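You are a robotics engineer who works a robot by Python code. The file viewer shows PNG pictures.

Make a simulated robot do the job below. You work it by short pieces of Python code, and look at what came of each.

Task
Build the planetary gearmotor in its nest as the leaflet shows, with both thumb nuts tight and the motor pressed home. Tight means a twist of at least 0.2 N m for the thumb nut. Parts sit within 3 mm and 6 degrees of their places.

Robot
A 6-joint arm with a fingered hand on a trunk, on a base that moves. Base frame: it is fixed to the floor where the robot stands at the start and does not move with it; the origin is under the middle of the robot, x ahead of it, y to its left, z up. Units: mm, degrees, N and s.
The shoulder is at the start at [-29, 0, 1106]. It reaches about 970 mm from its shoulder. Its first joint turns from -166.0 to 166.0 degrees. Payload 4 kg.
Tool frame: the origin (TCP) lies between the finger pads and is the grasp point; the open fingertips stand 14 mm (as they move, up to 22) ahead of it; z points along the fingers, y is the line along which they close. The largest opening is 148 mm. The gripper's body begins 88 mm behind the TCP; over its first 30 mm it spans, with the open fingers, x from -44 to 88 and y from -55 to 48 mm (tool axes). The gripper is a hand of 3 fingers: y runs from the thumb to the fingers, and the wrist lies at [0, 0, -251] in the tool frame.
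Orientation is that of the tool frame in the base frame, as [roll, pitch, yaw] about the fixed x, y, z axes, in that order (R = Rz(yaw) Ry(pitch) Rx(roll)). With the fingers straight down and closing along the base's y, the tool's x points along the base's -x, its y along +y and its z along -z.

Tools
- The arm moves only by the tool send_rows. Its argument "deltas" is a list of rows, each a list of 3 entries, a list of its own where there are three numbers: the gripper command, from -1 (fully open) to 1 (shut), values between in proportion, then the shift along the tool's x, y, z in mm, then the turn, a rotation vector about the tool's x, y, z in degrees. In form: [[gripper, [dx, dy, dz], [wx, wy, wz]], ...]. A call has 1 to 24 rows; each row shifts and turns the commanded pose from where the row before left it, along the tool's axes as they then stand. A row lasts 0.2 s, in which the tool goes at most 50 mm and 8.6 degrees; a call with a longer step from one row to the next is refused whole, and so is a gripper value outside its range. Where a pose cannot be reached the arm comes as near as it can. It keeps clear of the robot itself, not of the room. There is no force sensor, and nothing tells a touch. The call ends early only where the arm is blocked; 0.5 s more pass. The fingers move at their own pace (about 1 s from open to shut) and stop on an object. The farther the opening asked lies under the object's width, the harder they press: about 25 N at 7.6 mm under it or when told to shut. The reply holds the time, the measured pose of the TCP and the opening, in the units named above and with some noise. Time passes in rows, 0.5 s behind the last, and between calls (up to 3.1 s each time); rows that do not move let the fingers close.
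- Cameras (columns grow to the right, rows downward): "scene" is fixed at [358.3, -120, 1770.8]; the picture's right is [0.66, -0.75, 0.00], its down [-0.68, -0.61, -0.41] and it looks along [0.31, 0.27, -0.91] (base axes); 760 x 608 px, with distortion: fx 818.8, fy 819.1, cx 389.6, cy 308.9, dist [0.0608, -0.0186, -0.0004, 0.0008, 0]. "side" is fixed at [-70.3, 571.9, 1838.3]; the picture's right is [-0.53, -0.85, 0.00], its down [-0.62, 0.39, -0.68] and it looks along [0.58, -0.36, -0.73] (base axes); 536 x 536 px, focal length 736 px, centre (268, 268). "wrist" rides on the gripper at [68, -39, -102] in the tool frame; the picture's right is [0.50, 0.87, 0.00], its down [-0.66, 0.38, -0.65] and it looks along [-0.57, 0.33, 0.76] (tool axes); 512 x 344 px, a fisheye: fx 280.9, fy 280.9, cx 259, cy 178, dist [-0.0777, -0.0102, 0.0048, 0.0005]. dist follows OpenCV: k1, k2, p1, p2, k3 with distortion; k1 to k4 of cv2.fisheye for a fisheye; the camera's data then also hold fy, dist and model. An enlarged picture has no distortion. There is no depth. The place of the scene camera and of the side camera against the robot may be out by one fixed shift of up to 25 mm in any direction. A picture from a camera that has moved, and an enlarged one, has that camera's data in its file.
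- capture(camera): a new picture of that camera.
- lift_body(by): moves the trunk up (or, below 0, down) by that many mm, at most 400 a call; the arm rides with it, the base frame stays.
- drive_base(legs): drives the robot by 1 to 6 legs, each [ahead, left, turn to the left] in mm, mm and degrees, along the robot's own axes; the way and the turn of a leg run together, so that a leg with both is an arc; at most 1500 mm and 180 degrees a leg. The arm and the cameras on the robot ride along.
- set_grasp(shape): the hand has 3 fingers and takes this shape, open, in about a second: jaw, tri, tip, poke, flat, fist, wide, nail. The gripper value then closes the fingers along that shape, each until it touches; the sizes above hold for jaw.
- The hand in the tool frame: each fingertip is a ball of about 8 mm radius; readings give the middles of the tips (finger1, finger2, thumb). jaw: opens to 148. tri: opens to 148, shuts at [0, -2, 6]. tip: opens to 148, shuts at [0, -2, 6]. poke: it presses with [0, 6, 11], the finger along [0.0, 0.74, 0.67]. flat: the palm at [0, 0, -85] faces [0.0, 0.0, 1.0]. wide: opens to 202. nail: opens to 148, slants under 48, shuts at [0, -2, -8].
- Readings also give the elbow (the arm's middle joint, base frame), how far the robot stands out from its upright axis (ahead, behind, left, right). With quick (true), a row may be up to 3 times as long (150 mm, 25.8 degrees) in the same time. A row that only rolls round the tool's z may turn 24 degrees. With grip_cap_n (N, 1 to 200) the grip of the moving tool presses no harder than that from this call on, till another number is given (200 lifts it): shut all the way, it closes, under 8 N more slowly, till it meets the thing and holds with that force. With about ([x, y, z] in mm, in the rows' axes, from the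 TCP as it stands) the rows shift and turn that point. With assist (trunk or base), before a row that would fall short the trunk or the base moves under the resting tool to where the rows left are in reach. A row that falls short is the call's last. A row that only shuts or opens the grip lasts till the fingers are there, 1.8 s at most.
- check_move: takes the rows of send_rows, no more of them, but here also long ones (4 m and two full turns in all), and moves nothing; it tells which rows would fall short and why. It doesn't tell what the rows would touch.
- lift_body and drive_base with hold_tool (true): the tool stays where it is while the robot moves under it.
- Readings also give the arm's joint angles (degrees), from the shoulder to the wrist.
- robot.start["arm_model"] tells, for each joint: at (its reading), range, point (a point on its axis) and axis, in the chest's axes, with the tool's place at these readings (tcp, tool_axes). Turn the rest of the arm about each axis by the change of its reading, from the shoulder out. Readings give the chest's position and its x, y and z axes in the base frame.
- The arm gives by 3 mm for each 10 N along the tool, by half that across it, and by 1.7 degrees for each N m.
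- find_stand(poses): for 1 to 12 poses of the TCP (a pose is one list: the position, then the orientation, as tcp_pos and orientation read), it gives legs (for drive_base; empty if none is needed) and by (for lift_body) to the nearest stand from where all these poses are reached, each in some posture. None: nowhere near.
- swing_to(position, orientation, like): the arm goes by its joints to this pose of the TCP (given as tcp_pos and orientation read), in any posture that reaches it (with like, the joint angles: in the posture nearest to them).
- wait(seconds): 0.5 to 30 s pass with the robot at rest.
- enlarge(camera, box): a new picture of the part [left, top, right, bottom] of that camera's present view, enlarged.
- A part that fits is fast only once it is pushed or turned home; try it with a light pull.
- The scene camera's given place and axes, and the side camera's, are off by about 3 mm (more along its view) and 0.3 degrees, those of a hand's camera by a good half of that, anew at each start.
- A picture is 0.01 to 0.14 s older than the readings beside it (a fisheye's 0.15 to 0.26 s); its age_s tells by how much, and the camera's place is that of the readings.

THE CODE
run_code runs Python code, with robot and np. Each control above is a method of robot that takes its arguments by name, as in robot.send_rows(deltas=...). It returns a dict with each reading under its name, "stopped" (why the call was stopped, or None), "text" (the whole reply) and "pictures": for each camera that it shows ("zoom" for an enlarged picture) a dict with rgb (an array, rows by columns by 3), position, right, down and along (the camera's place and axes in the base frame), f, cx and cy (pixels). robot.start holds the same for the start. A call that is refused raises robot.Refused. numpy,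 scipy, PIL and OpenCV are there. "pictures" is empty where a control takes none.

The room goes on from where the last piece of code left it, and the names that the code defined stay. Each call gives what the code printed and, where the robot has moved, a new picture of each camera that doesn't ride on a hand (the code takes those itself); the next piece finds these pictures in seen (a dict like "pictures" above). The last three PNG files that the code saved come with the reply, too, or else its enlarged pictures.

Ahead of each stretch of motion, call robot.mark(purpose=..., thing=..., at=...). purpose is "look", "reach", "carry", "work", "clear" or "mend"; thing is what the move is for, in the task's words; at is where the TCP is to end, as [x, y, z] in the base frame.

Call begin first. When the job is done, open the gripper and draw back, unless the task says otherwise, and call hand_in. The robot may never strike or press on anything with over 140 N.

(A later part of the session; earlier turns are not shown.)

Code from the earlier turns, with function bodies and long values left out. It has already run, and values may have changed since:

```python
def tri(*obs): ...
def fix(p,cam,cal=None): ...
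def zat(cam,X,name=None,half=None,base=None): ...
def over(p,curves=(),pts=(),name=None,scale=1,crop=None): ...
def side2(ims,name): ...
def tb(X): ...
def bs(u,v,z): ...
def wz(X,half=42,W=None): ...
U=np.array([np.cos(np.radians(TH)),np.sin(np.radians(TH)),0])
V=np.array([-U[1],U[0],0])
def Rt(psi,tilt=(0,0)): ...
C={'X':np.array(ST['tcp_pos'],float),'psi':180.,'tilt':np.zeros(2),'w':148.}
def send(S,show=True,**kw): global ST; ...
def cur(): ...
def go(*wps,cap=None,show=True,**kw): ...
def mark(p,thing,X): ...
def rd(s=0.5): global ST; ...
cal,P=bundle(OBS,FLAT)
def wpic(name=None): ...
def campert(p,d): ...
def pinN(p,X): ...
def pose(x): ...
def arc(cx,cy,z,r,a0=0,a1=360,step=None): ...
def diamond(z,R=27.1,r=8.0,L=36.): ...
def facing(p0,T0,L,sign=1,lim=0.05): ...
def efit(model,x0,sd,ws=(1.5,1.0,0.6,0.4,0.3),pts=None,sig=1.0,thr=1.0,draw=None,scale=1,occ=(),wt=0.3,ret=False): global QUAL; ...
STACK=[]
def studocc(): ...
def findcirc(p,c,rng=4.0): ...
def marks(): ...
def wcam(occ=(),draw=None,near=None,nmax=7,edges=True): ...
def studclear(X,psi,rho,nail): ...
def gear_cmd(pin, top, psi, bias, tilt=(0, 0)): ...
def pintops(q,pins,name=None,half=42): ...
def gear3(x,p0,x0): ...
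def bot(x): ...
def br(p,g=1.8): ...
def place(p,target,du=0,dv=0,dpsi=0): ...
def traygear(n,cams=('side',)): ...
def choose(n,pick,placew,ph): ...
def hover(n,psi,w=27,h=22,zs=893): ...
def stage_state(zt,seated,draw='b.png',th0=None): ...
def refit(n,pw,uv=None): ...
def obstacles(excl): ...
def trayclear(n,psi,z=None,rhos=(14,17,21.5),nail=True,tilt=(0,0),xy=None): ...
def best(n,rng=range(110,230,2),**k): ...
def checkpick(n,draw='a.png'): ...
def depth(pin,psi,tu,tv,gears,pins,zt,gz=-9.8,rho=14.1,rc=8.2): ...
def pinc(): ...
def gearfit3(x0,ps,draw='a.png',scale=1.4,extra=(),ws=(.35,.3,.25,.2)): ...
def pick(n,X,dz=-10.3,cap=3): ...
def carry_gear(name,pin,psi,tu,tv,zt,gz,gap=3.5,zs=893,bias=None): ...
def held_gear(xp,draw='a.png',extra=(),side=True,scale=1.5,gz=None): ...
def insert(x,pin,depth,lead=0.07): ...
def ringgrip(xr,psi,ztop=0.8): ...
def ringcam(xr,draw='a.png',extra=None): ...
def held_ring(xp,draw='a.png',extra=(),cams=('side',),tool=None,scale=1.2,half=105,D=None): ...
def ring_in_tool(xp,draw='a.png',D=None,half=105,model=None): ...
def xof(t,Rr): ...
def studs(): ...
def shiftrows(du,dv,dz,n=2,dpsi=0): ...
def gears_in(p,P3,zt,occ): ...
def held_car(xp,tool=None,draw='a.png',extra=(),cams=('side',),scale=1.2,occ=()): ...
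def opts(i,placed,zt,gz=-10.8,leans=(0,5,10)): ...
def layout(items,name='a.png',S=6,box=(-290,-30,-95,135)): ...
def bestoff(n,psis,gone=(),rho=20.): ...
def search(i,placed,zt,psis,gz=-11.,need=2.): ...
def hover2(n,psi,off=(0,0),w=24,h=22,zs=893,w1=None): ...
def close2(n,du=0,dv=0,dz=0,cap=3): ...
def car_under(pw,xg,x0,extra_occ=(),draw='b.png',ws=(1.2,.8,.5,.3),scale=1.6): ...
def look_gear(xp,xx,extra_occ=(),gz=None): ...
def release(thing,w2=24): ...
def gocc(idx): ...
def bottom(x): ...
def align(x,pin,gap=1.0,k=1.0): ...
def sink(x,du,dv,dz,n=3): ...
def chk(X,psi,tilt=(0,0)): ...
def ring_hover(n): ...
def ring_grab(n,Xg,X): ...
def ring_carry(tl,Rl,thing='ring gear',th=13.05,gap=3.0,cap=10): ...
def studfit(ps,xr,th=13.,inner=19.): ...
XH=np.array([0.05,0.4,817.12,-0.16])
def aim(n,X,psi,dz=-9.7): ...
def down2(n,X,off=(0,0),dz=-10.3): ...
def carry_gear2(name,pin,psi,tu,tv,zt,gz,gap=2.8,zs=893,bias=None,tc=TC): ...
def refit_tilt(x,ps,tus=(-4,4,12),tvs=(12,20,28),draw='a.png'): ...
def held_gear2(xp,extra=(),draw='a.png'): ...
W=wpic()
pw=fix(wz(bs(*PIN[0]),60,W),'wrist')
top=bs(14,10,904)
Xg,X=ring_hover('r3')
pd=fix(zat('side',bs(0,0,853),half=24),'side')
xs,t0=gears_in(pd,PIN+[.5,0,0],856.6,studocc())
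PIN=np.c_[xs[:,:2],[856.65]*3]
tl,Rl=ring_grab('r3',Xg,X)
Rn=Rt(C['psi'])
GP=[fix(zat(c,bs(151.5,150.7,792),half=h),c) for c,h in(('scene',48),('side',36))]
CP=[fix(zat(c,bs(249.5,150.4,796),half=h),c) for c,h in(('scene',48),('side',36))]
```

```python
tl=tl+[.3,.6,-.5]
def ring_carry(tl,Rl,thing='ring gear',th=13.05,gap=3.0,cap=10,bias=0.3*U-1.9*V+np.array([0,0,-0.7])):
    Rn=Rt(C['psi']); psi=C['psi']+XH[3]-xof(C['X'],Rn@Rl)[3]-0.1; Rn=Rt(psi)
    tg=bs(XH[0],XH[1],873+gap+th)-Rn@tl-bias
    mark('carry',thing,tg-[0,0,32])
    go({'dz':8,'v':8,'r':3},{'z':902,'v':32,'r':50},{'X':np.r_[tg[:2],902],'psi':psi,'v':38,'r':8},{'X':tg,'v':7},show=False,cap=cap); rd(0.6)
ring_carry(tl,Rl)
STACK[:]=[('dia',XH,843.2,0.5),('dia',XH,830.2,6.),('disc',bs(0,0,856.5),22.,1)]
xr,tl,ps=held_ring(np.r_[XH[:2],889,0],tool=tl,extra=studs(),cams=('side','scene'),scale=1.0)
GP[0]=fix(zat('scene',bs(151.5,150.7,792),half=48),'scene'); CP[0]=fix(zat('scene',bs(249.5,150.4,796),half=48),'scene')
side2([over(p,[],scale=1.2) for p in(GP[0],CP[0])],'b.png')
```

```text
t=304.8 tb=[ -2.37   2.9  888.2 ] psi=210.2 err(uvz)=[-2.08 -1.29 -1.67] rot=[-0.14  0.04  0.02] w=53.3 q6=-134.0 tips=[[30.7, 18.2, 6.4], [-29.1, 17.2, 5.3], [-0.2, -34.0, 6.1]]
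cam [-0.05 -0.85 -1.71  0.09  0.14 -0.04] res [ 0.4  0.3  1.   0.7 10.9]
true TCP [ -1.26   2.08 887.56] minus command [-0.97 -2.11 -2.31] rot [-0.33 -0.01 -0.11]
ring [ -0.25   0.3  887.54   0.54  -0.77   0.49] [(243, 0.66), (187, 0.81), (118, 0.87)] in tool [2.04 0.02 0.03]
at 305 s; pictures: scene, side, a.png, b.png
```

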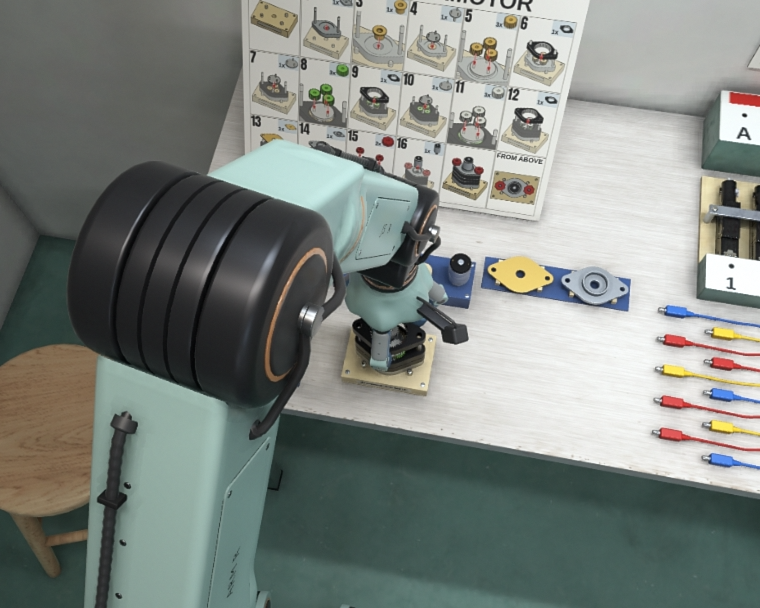

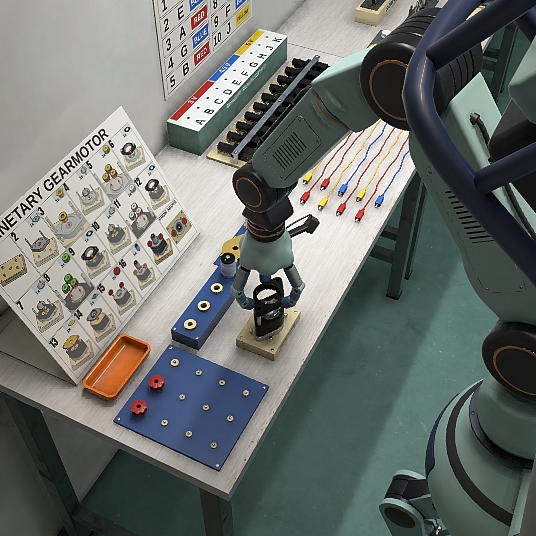

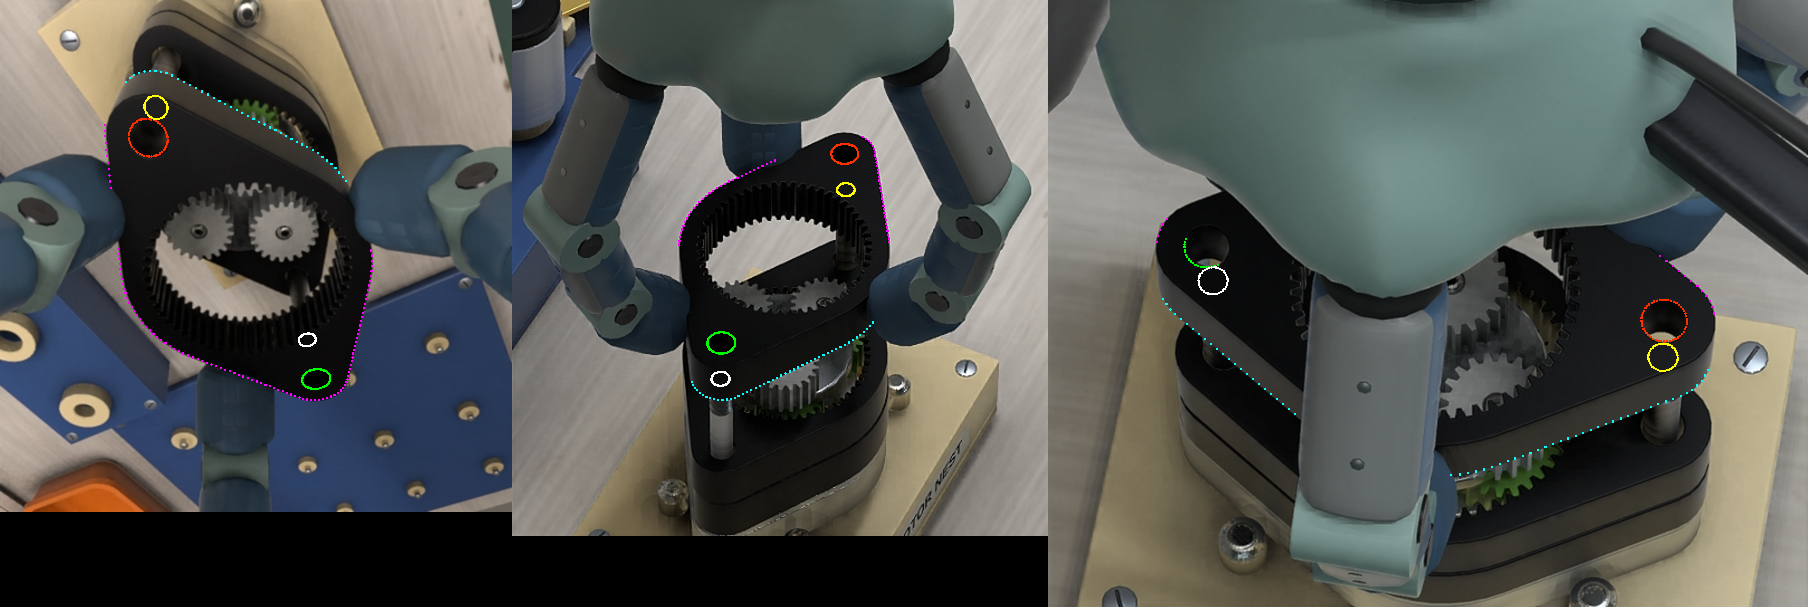

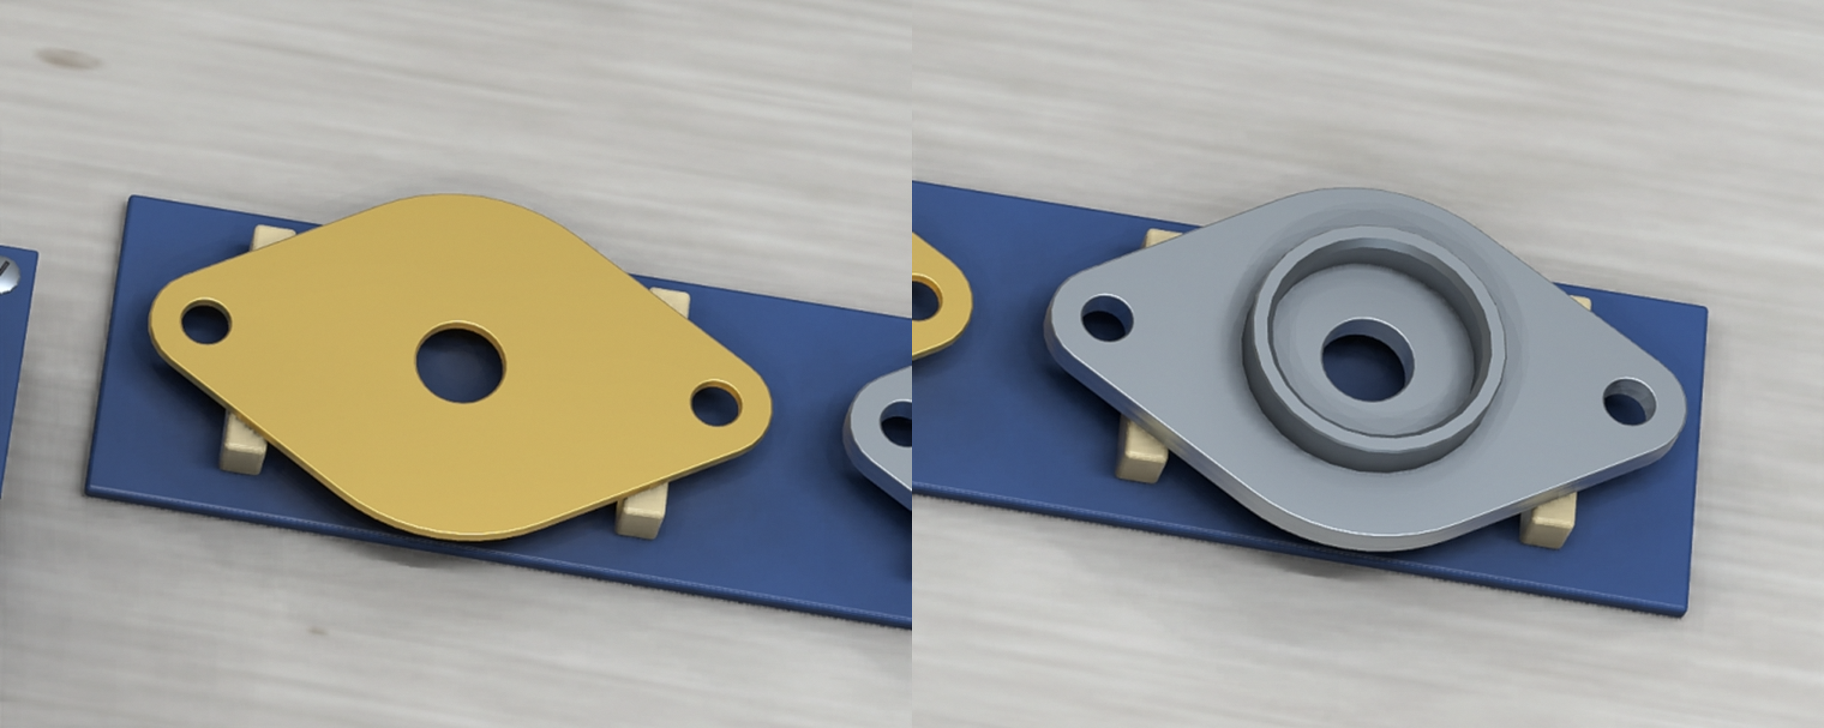

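```python
s=shiftrows(0.0,0.2,0,1,-0.7)[0]; send([s]+[s-np.r_[0,0,d,0,0,0,0] for d in(1.2,2.5,4.2,7)],show=False); rd(0.5)
xr,tl2,ps=held_ring(np.r_[XH[:2],881,0],tool=tl,extra=studs(),cams=('side','scene'),scale=1.0,draw='b.png')
if xr[2]<883 and max(abs(xr[4]),abs(xr[5]))<2:
    tl=tl2; cen=PIN[:,:2].mean(0); d=((cen+XH[:2])/2-xr[:2])*0.8
    go({'X':C['X']+d[0]*U+d[1]*V+[0,0,871.5-xr[2]],'v':6,'r':1},{'dz':-5.5,'v':1.8},show=False); rd(0.5)
    xr,tl,ps=held_ring(np.r_[XH[:2],866,0],tool=tl,cams=('side','scene'),scale=1.0)
```

```text
t=306.6 tb=[  0.02   4.14 881.5 ] psi=209.8 err(uvz)=[ 0.31 -0.24 -1.37] rot=[ 0.   -0.    0.32] w=53.2 q6=-133.7 tips=[[30.7, 18.2, 6.4], [-29.1, 17.2, 5.3], [-0.2, -34.0, 6.1]]
cam [-0.45 -0.21 -0.8  -0.04 -0.08 -0.16] res [ 0.4  0.3  0.1  0.4 14.1]
true TCP [ -0.38   2.34 881.58] minus command [-0.09 -2.04 -1.28] rot [-0.18 -0.08 -0.01]
ring [  0.74   0.69 881.81  -0.06  -1.38   0.25] [(244, 0.56), (184, 0.69), (117, 0.88)] in tool [ 1.99 -0.16 -0.22]
t=308.8 tb=[ -1.07   4.45 872.2 ] psi=209.7 err(uvz)=[-0.05  0.15  5.15] rot=[-0.12 -0.19  0.22] w=54.2 q6=-133.5 tips=[[31.7, 18.4, 5.9], [-28.1, 16.1, 5.0], [0.0, -33.1, 4.8]]
cam [-0.62 -0.89 -1.7   0.02  0.03 -0.19] res [ 0.4  0.2  0.5  0.3 30.3]
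true TCP [ -1.01   2.57 871.24] minus command [ 0.01 -1.73  4.19] rot [-0.13 -0.15  0.07]
ring [ -0.23   0.1  874.12  -0.02  -0.47   0.02] [(246, 0.65), (141, 0.65), (115, 0.83)] in tool [ 2.54  0.53 -2.87]
at 309 s; pictures: scene, side, b.png, a.png
```

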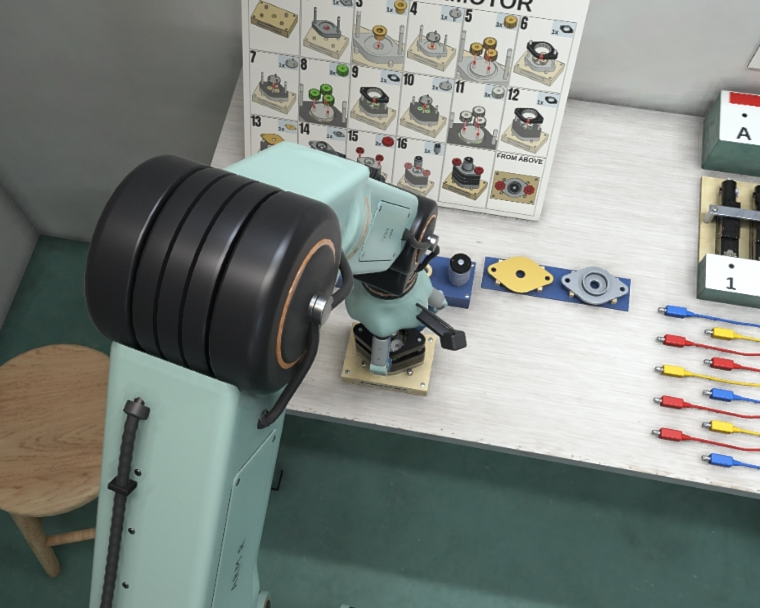

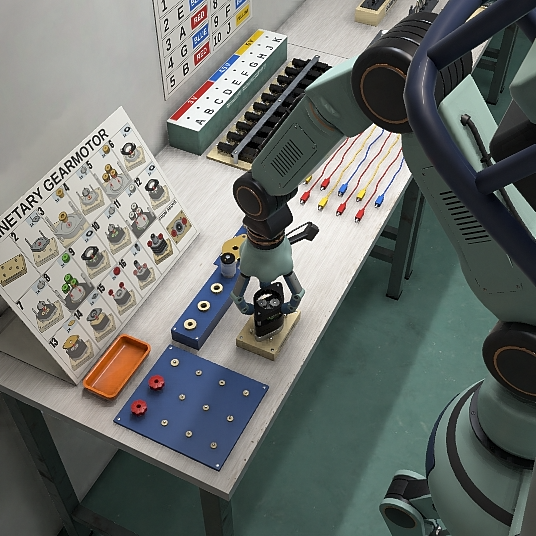

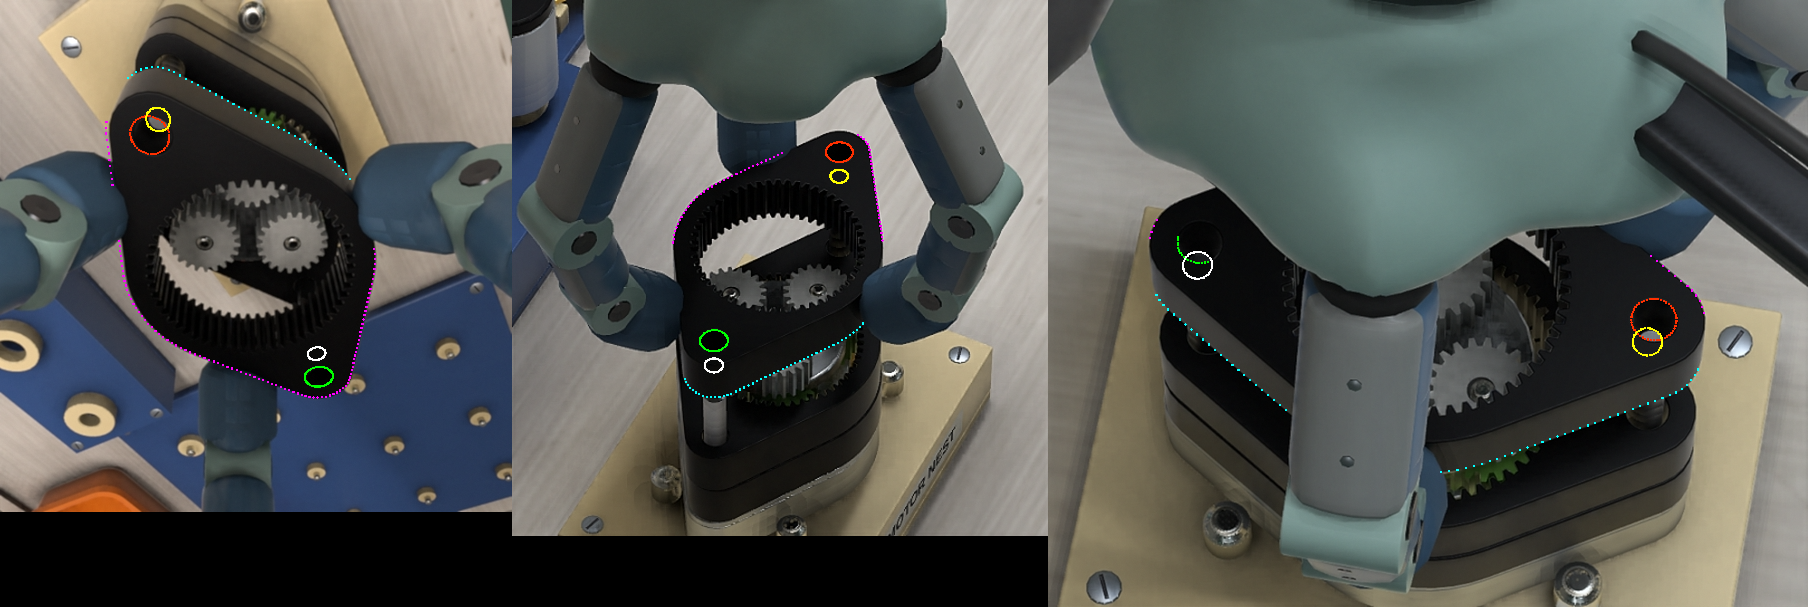

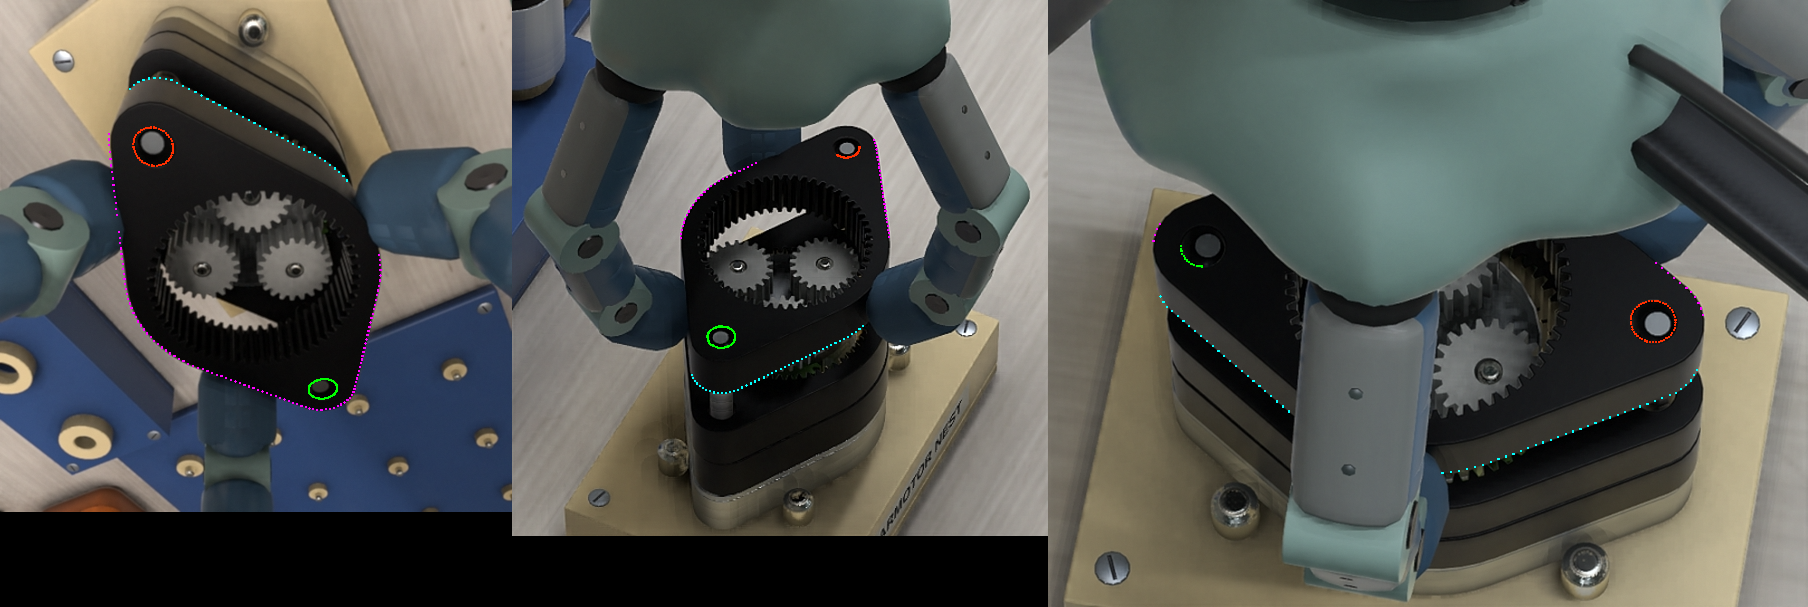

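```python
mark('mend','ring gear',C['X']+[0,0,2])
s=cur(); a=s.copy(); a[2]+=4.5; b=a.copy(); b[2]+=3.5; c=b.copy(); c[:3]+=0.7*U+0.25*V
send([a,b,c,c]+[c-np.r_[0,0,d,0,0,0,0] for d in(1.2,2.6,4.2)],show=False); rd(0.5)
xr,tl,ps=held_ring(np.r_[XH[:2],871.5,0],tool=np.array([2.3,0.2,-1.5]),cams=('side','scene'),scale=1.0)
```

```text
t=310.8 tb=[ -2.48   4.25 872.6 ] psi=209.5 err(uvz)=[-2.16 -0.3   1.75] rot=[-0.14  0.04  0.02] w=53.6 q6=-133.6 tips=[[31.7, 18.7, 5.4], [-27.5, 16.7, 5.4], [0.0, -33.1, 4.8]]
cam [-0.3  -0.14 -0.45 -0.05  0.07 -0.18] res [ 0.6  0.5  0.4  0.2 27.7]
true TCP [ -0.71   2.81 871.98] minus command [-0.39 -1.74  1.13] rot [-0.24 -0.    0.02]
ring [ -0.23  -0.14 874.27  -0.38   0.02  -0.19] [(246, 0.63), (161, 0.68), (117, 0.8)] in tool [ 2.81  1.04 -2.28]
at 311 s; pictures: scene, side, a.png
```

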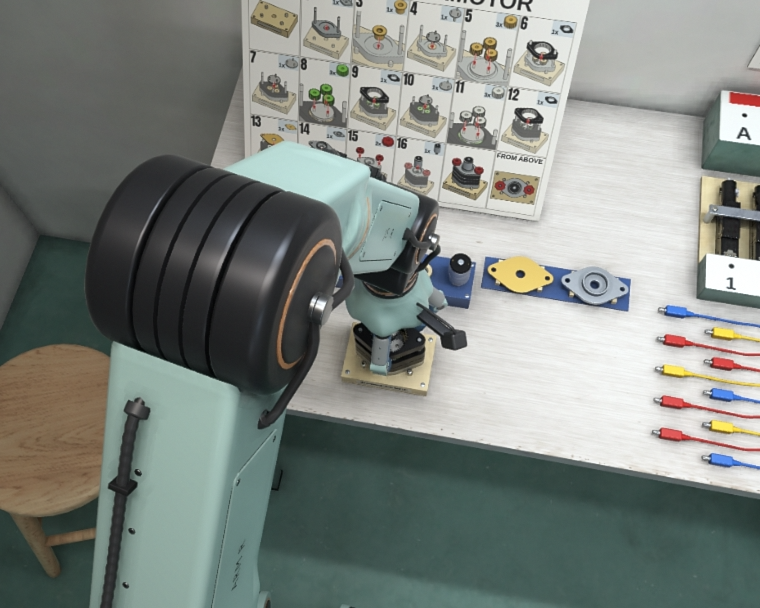

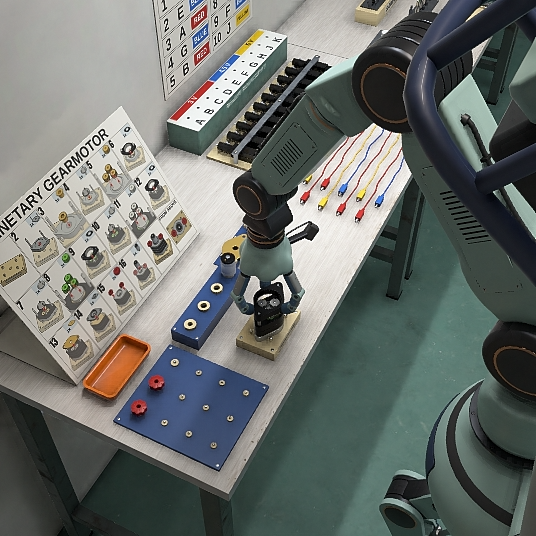

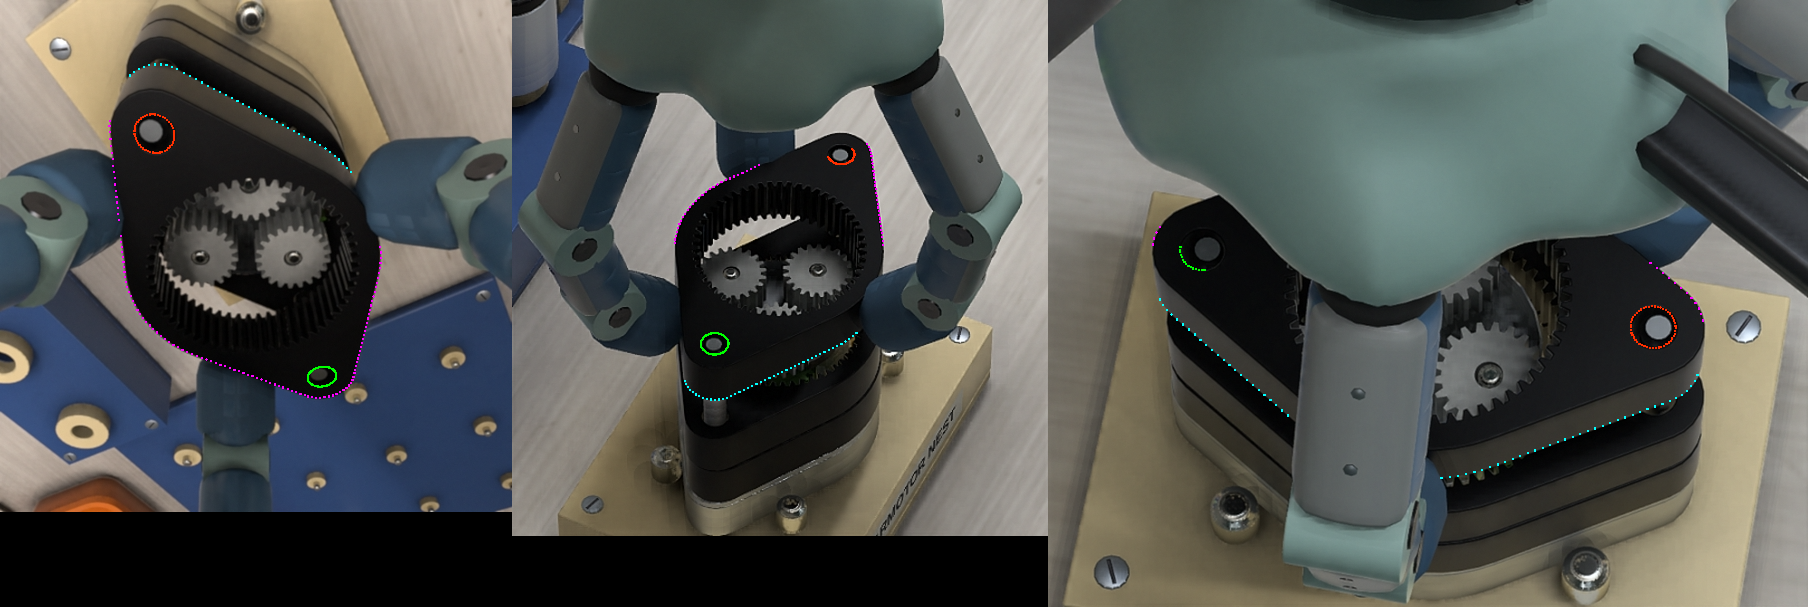

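```python
def hole_offsets(xr,draw='a.png',zs=873.):
    W,dW,qb=wcam(occ=[('dia',np.r_[xr[:4]],xr[2],3.),('dia',np.r_[xr[:4]],xr[2]-12,3.)]); ims=[]
    for s in(-1,1):
        c=pose(xr)([s*36,0,0]); row=[campert(fix(wz(c,24,W),'wrist'),dW),fix(zat('scene',c,half=10),'scene'),fix(zat('side',c,half=7),'side')]
        obs=[]
        for p in row:
            h=pose(xr)(arc(s*36,0,0,3.5)); st=pose([XH[0]+s*36,XH[1],zs])(arc(0,0,0,1.95))
            uv=pinN(p,st).mean(0)+findcirc(p,st,1.5)[0]; obs.append((p,uv))
            ims.append(over(p,[h,st],scale=400/p['rgb'].shape[0]))
        t,e=tri(*obs); print('stud top',s,tb(t),e,'hole',tb(c))
    side2(ims[:3],'a.png'); side2(ims[3:],'b.png')
hole_offsets(xr)
```

```text
cam [-0.3  -0.15 -0.45 -0.05  0.07 -0.18] res [ 0.6  0.5  0.4  0.2 27.1]
stud top -1 [-35.71   0.69 873.27] 0.12479260309965262 hole [-36.23   0.1  874.16]
stud top 1 [ 36.42   0.26 873.2 ] 0.15499975987425618 hole [ 35.77  -0.38 874.39]
at 311 s; pictures: a.png, b.png
```

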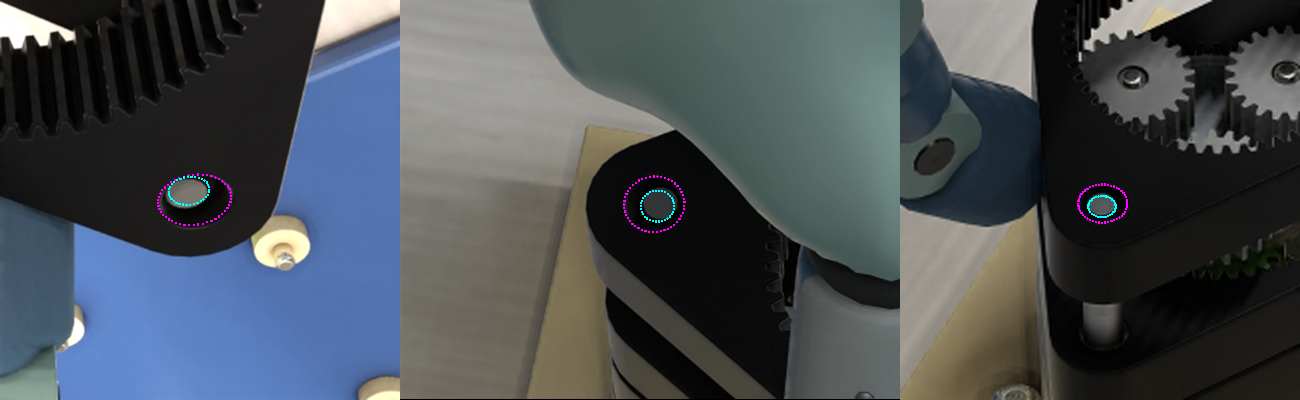

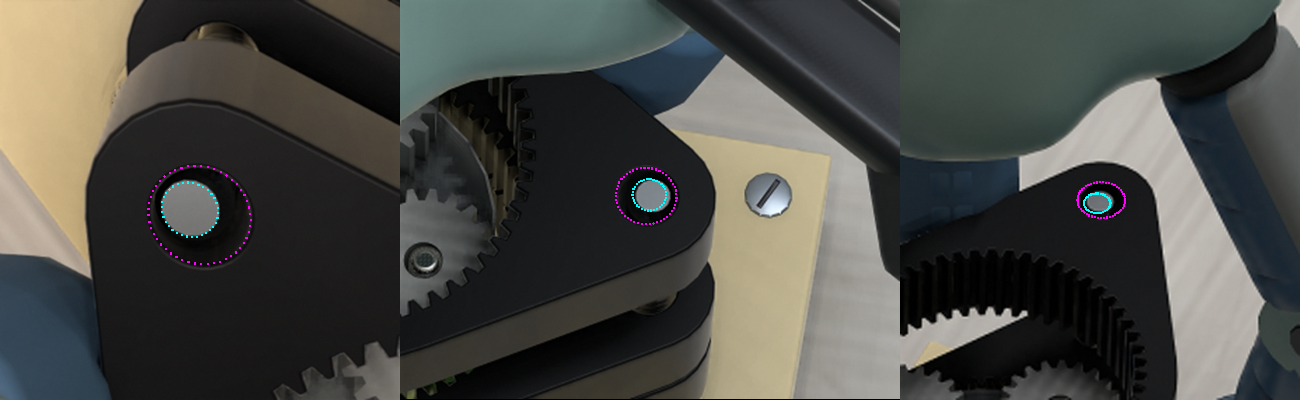

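```python
XH=np.array([0.35,0.48,817.12,-0.3])
s=cur(); b=s.copy(); b[2]+=3.6; c=b.copy(); c[:3]+=0.7*U+0.6*V
send([b,c,c]+[c-np.r_[0,0,d,0,0,0,0] for d in(1.2,2.4,3.8)],show=False); rd(0.5)
xr,tl,ps=held_ring(np.r_[XH[:2],872,0],tool=np.array([2.5,0.6,-1.8]),cams=('side','scene'),scale=1.0)
```

```text
t=312.7 tb=[ -0.8    3.93 870.1 ] psi=209.5 err(uvz)=[-1.18 -1.21 -0.55] rot=[-0.22 -0.01  0.02] w=54.2 q6=-133.7 tips=[[31.4, 19.4, 6.4], [-27.1, 16.6, 4.9], [0.0, -33.1, 4.8]]
cam [-0.94 -1.54 -1.61 -0.08  0.13 -0.05] res [ 0.3  0.4  0.5  0.3 23.6]
true TCP [  0.05   3.73 870.21] minus command [-0.33 -1.41 -0.45] rot [-0.41 -0.01 -0.02]
ring [  0.44   0.26 871.59   0.14   1.24  -0.9 ] [(245, 0.58), (165, 0.69), (117, 0.59)] in tool [ 3.23  1.37 -1.35]
at 313 s; pictures: scene, side, a.png
```

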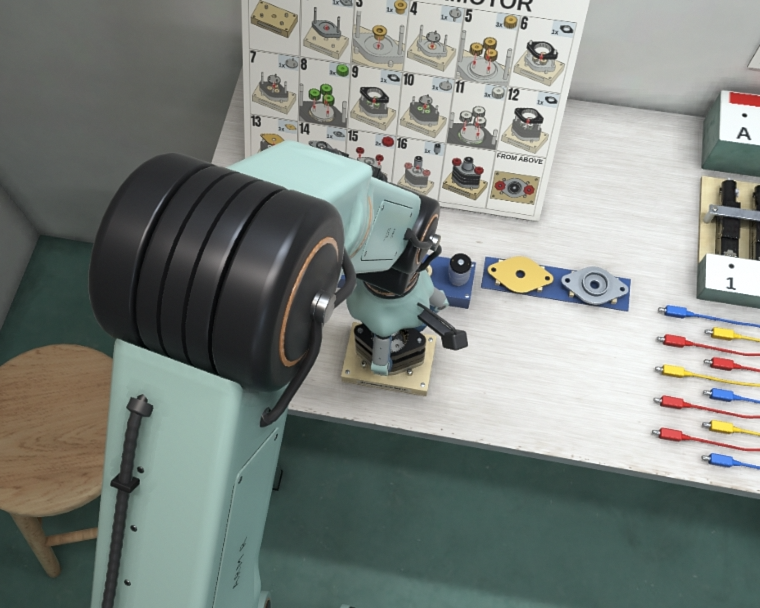

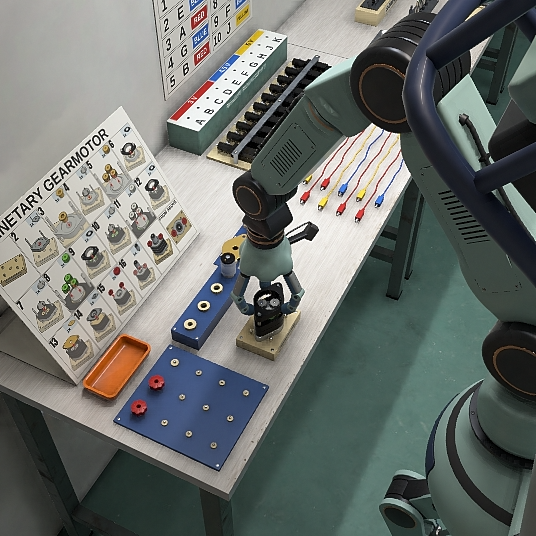

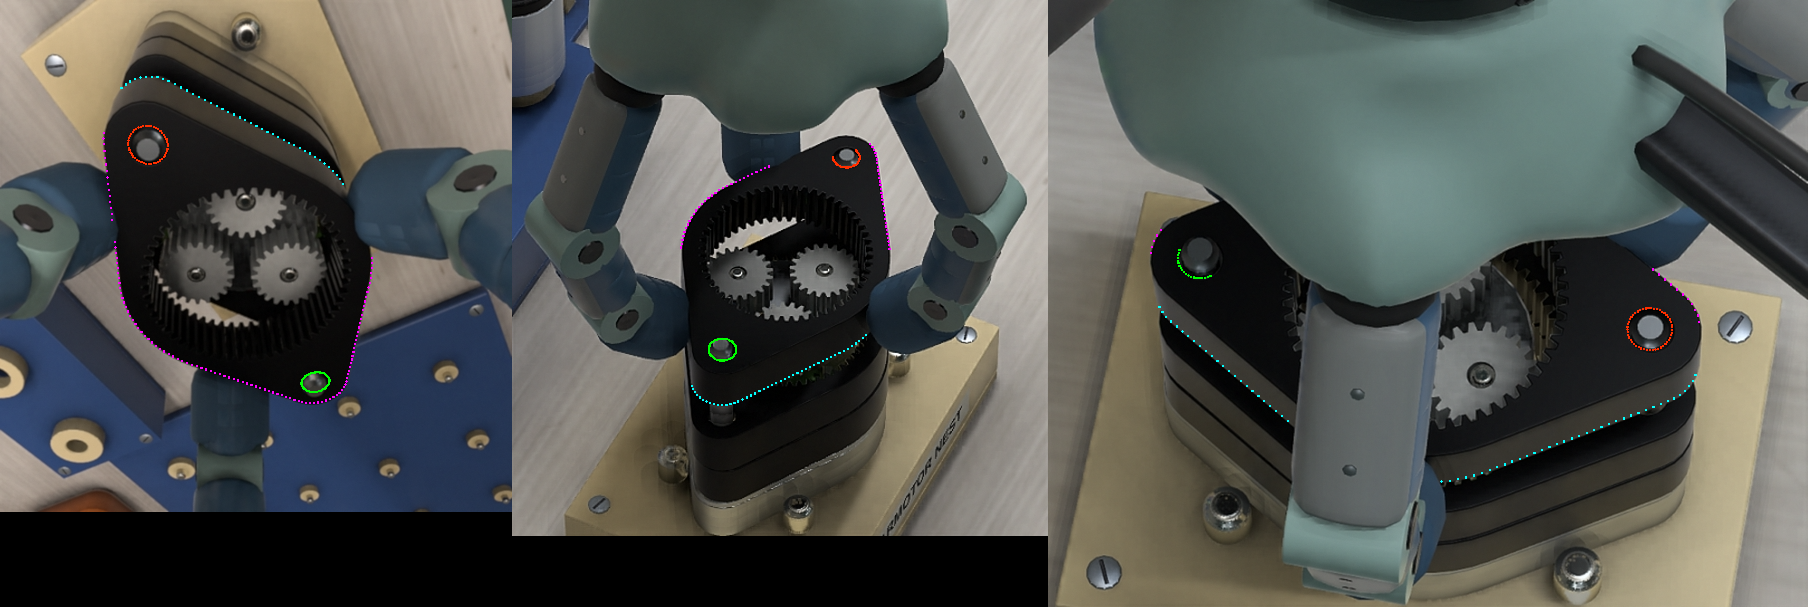

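```python
mark('carry','ring gear',C['X']+[0,0,-15])
s=shiftrows(-0.4,0.1,-0.8,1)[0]; send([s]+[s-np.r_[0,0,d,0,0,0,0] for d in(1.1,2.2,3.4,4.8)],show=False); rd(0.5)
xr,tl2,ps=held_ring(np.r_[XH[:2],866,0],tool=tl,cams=('side','scene'),scale=1.0,draw='b.png')
if xr[2]<867.3 and max(abs(xr[4]),abs(xr[5]))<2.2:
    tl=tl2; d=(XH[:2]-xr[:2])*0.7; dz=856.3-xr[2]
    go({'X':C['X']+d[0]*U+d[1]*V+[0,0,dz+2.5],'v':4,'r':1},{'dz':-2.7,'v':2},show=False); rd(0.5)
    xr,tl,ps=held_ring(np.r_[XH[:2],856.4,0],tool=tl,cams=('side','scene'),scale=1.0)
```

```text
t=314.7 tb=[ -1.18   3.7  864.8 ] psi=209.5 err(uvz)=[-1.16 -1.55 -0.25] rot=[-0.22 -0.01  0.02] w=53.1 q6=-133.7 tips=[[32.4, 17.8, 5.4], [-27.1, 16.6, 4.9], [0.0, -32.3, 6.4]]
cam [ 0.14 -0.45 -0.85 -0.12  0.08 -0.2 ] res [ 0.8  0.7  0.5  0.7 27. ]
true TCP [ -0.83   3.43 863.84] minus command [-0.81 -1.81 -1.22] rot [-0.28 -0.03 -0.01]
ring [ -0.05   0.31 864.9    0.28   0.5    0.08] [(184, 0.72), (155, 0.7), (87, 0.9)] in tool [ 3.11  0.86 -1.05]
t=316.2 tb=[ -1.5    5.29 856.3 ] psi=209.5 err(uvz)=[-1.76 -0.07  0.04] rot=[-0.22 -0.01  0.02] w=53.1 q6=-133.7 tips=[[32.4, 17.8, 5.4], [-27.1, 16.6, 4.9], [0.0, -32.3, 6.4]]
cam [-0.16 -0.88 -1.46  0.02 -0.04 -0.18] res [ 0.4  0.3  0.5  0.2 34.6]
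true TCP [ -0.79   3.31 856.16] minus command [-1.06 -2.06 -0.1 ] rot [-0.27 -0.08 -0.04]
ring [  0.04   0.41 857.57   0.49  -0.6    0.08] [(193, 0.66), (147, 0.56), (85, 0.76)] in tool [ 2.94  0.69 -1.4 ]
at 316 s; pictures: scene, side, b.png, a.png
```

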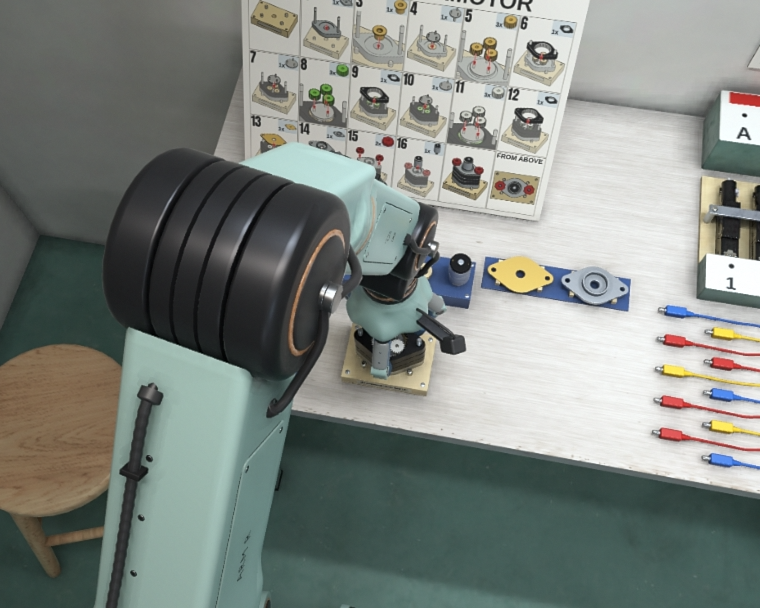

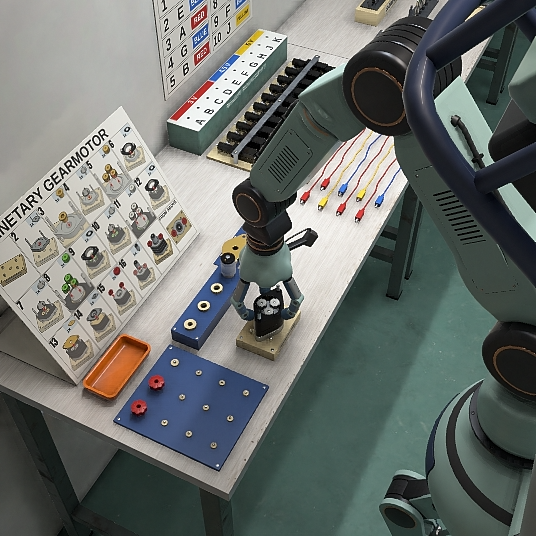

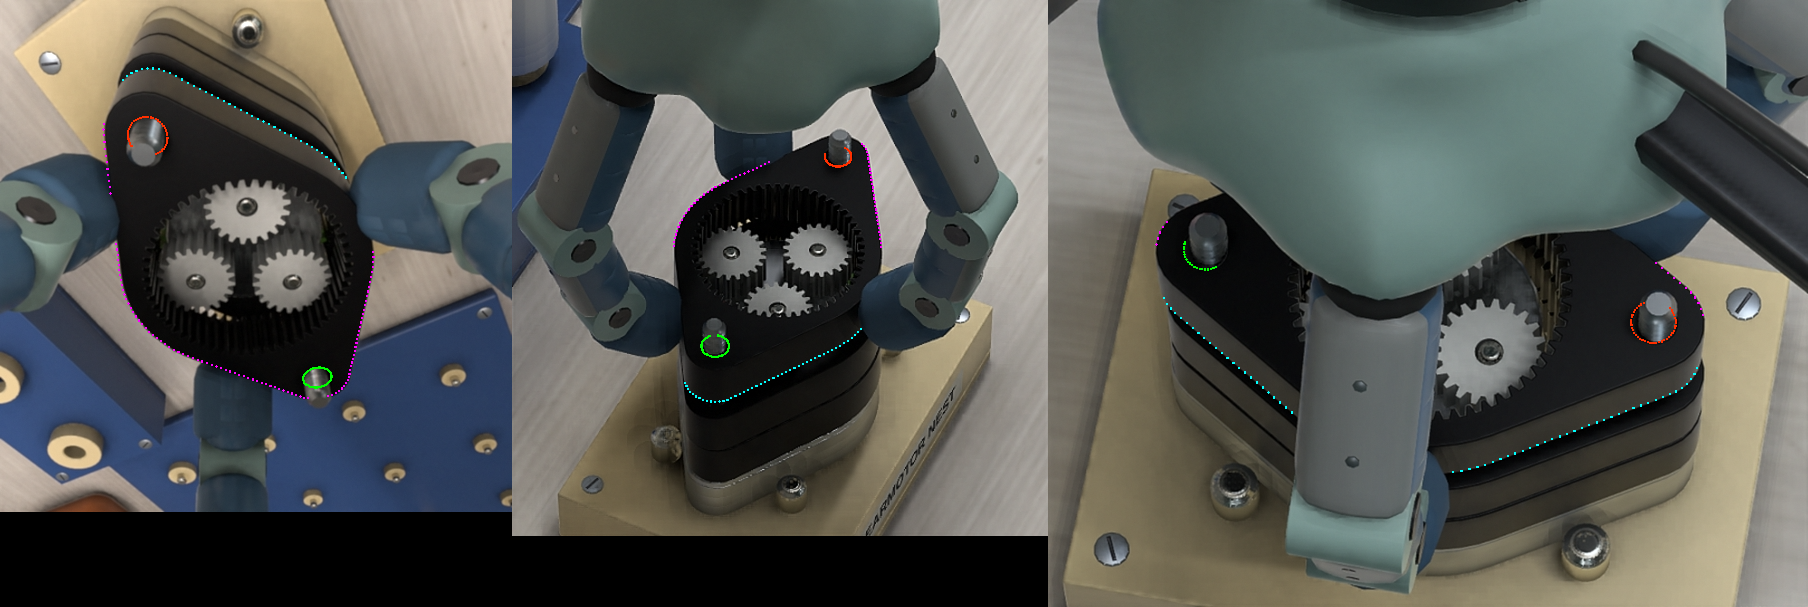

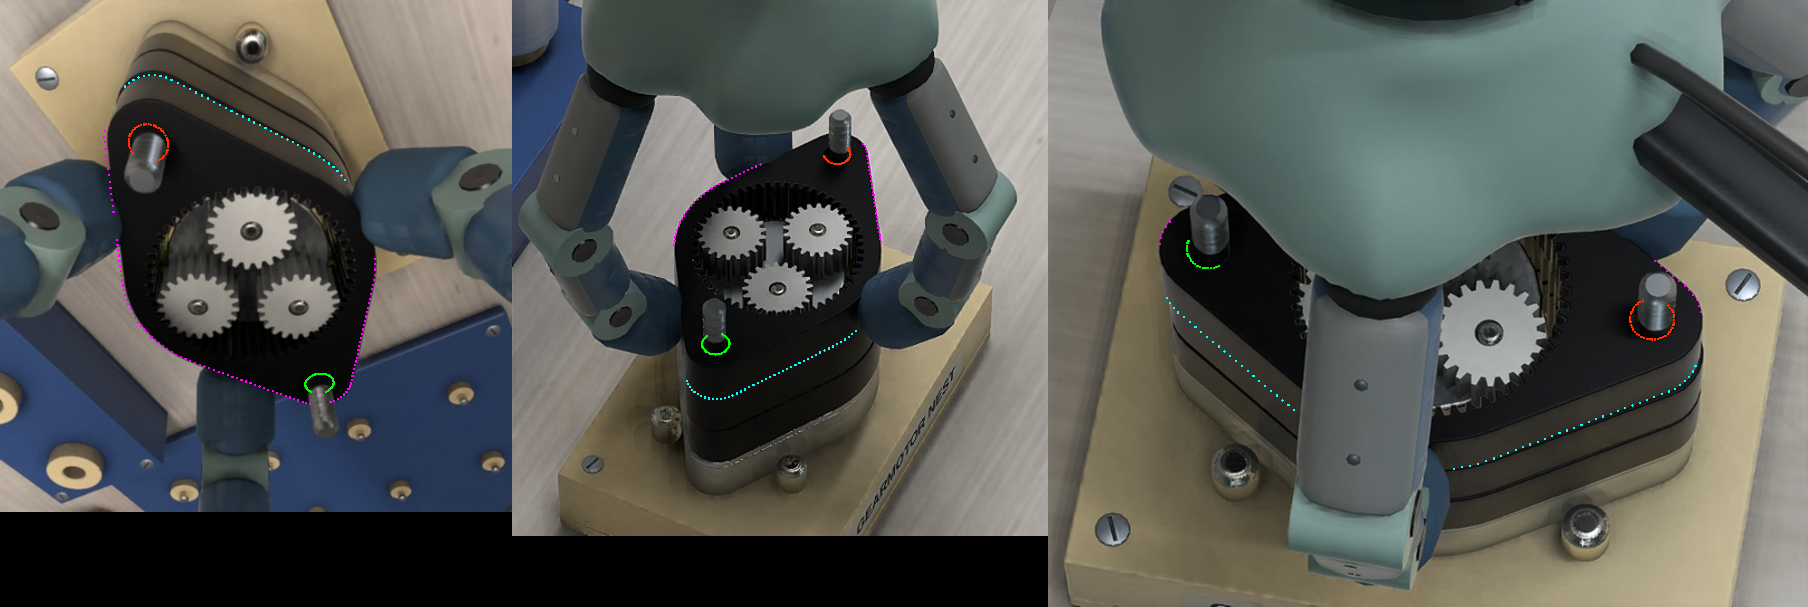

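```python
print({k:np.round(v,1).tolist() for k,v in P.items() if k[0] in 'bgc'})
def gasc(x,p,p0,x0,D=None):
    D=D or GD; T=pose(x); T0=pose(x0); base=diamond(0,26.8,7.7); t=np.gradient(base,axis=0); nrm=np.c_[t[:,1],-t[:,0],0*t[:,0]]; nrm/=np.linalg.norm(nrm,axis=1)[:,None]+1e-9
    b=base+nrm*(D['R']-26.8)
    cs=[T(b[i]-[0,0,.15]) for i in facing(p0,T0,base,-1,0.05)]+[T(b[i]-[0,0,D['t']-.15]) for i in facing(p0,T0,base,1,0.1)]
    for cx,r0,r in((-36,3.5,D['hr']),(36,3.5,D['hr']),(0,6.2,D['cr'])):
        A=arc(0,0,0,r0); T1=lambda L:T0(np.asarray(L)+[cx,0,0])
        cs+=[T(A[i]*r/r0+[cx,0,0]) for i in facing(p0,T1,A,1,0.2)]+[T(A[i]*r/r0+[cx,0,-D['t']]) for i in facing(p0,T1,A,-1,0.5)]
    return cs
GD=dict(R=27.,t=1.5,hr=3.5,cr=6.2); x0=np.r_[151.5,150.7,793.7,0,0,0]
MO=[('disc',bs(70.2,120.4,z),14.,3) for z in (825,840,857)]
y=efit(lambda y:[(p,gasc(y[:6],p,p,x0,dict(R=y[6],t=y[7],hr=y[8],cr=y[9]))) for p in GP],np.r_[x0,27,1.5,3.5,6.2],[2,2,2,2,.05,.05,.5,.5,.3,.5],ws=(1.5,1,.6,.4,.3,.25),occ=MO,draw='a.png',scale=1.2); print(y,QUAL)
XG=y[:6].copy(); GD=dict(R=y[6],t=y[7],hr=y[8],cr=y[9])
def covc(x,p,p0,x0,D=None):
    D=D or VD; T=pose(x); T0=pose(x0); base=diamond(0,26.8,7.7); t=np.gradient(base,axis=0); nrm=np.c_[t[:,1],-t[:,0],0*t[:,0]]; nrm/=np.linalg.norm(nrm,axis=1)[:,None]+1e-9
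    b=base+nrm*(D['R']-26.8)
    cs=[T(b[i]-[0,0,.3]) for i in facing(p0,T0,base,-1,0.05)]+[T(b[i]-[0,0,D['t']-.3]) for i in facing(p0,T0,base,1,0.1)]
    for cx,r0,r in((-36,3.5,D['hr']),(36,3.5,D['hr']),(0,6.2,D['cr'])):
        A=arc(0,0,0,r0); T1=lambda L:T0(np.asarray(L)+[cx,0,0]); cs+=[T(A[i]*r/r0+[cx,0,0]) for i in facing(p0,T1,A,1,-0.3)]
    A=arc(0,0,0,17.); cs+=[T(A[i]*D['bo']/17+[0,0,D['bh']-.3]) for i in facing(p0,T0,A,-1,0.0)]+[T(A[i]*D['bo']/17) for i in facing(p0,T0,A,1,0.4)]
    A=arc(0,0,0,14.5); cs+=[T(A[i]*D['bi']/14.5+[0,0,D['bh']-.3]) for i in facing(p0,T0,A,1,0.2)]
    return cs
x1=np.r_[249.5,150.4,797,0,0,0]; ks=['R','t','hr','cr','bo','bi','bh']
y=efit(lambda y:[(p,covc(y[:6],p,p,x1,dict(zip(ks,y[6:])))) for p in CP],np.r_[x1,27,4,3.5,6.2,17,14.4,6],[2,2,2,2,.05,.05,.5,1,.3,.5,1,1,1.5],ws=(1.5,1,.6,.4,.3,.25),draw='b.png',scale=1.2); print(y,QUAL)
XV=y[:6].copy(); VD=dict(zip(ks,y[6:]))
```

```text
{'bBL': [728.6, 280.2, 811.4], 'bFL': [689.2, 256.5, 811.5], 'bFR': [779.6, 107.1, 811.5], 'covL': [891.3, 25.1, 796.9], 'covR': [928.9, -36.4, 796.5], 'g2': [575.8, 289.3, 795.9], 'g3': [610.3, 263.0, 795.9], 'gasL': [840.8, 109.3, 793.1], 'gasR': [878.3, 47.4, 793.3]}
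[151.11 150.21 793.91  -0.    -0.02  -0.01  27.06   1.54   3.47   6.25] [(220, 0.96), (159, 0.91)]
[249.36 150.25 796.89  -0.07  -0.02  -0.    27.08   4.96   3.55   6.38  17.24  14.43   5.55] [(361, 0.83), (336, 0.78)]
at 316 s; pictures: a.png, b.png
```

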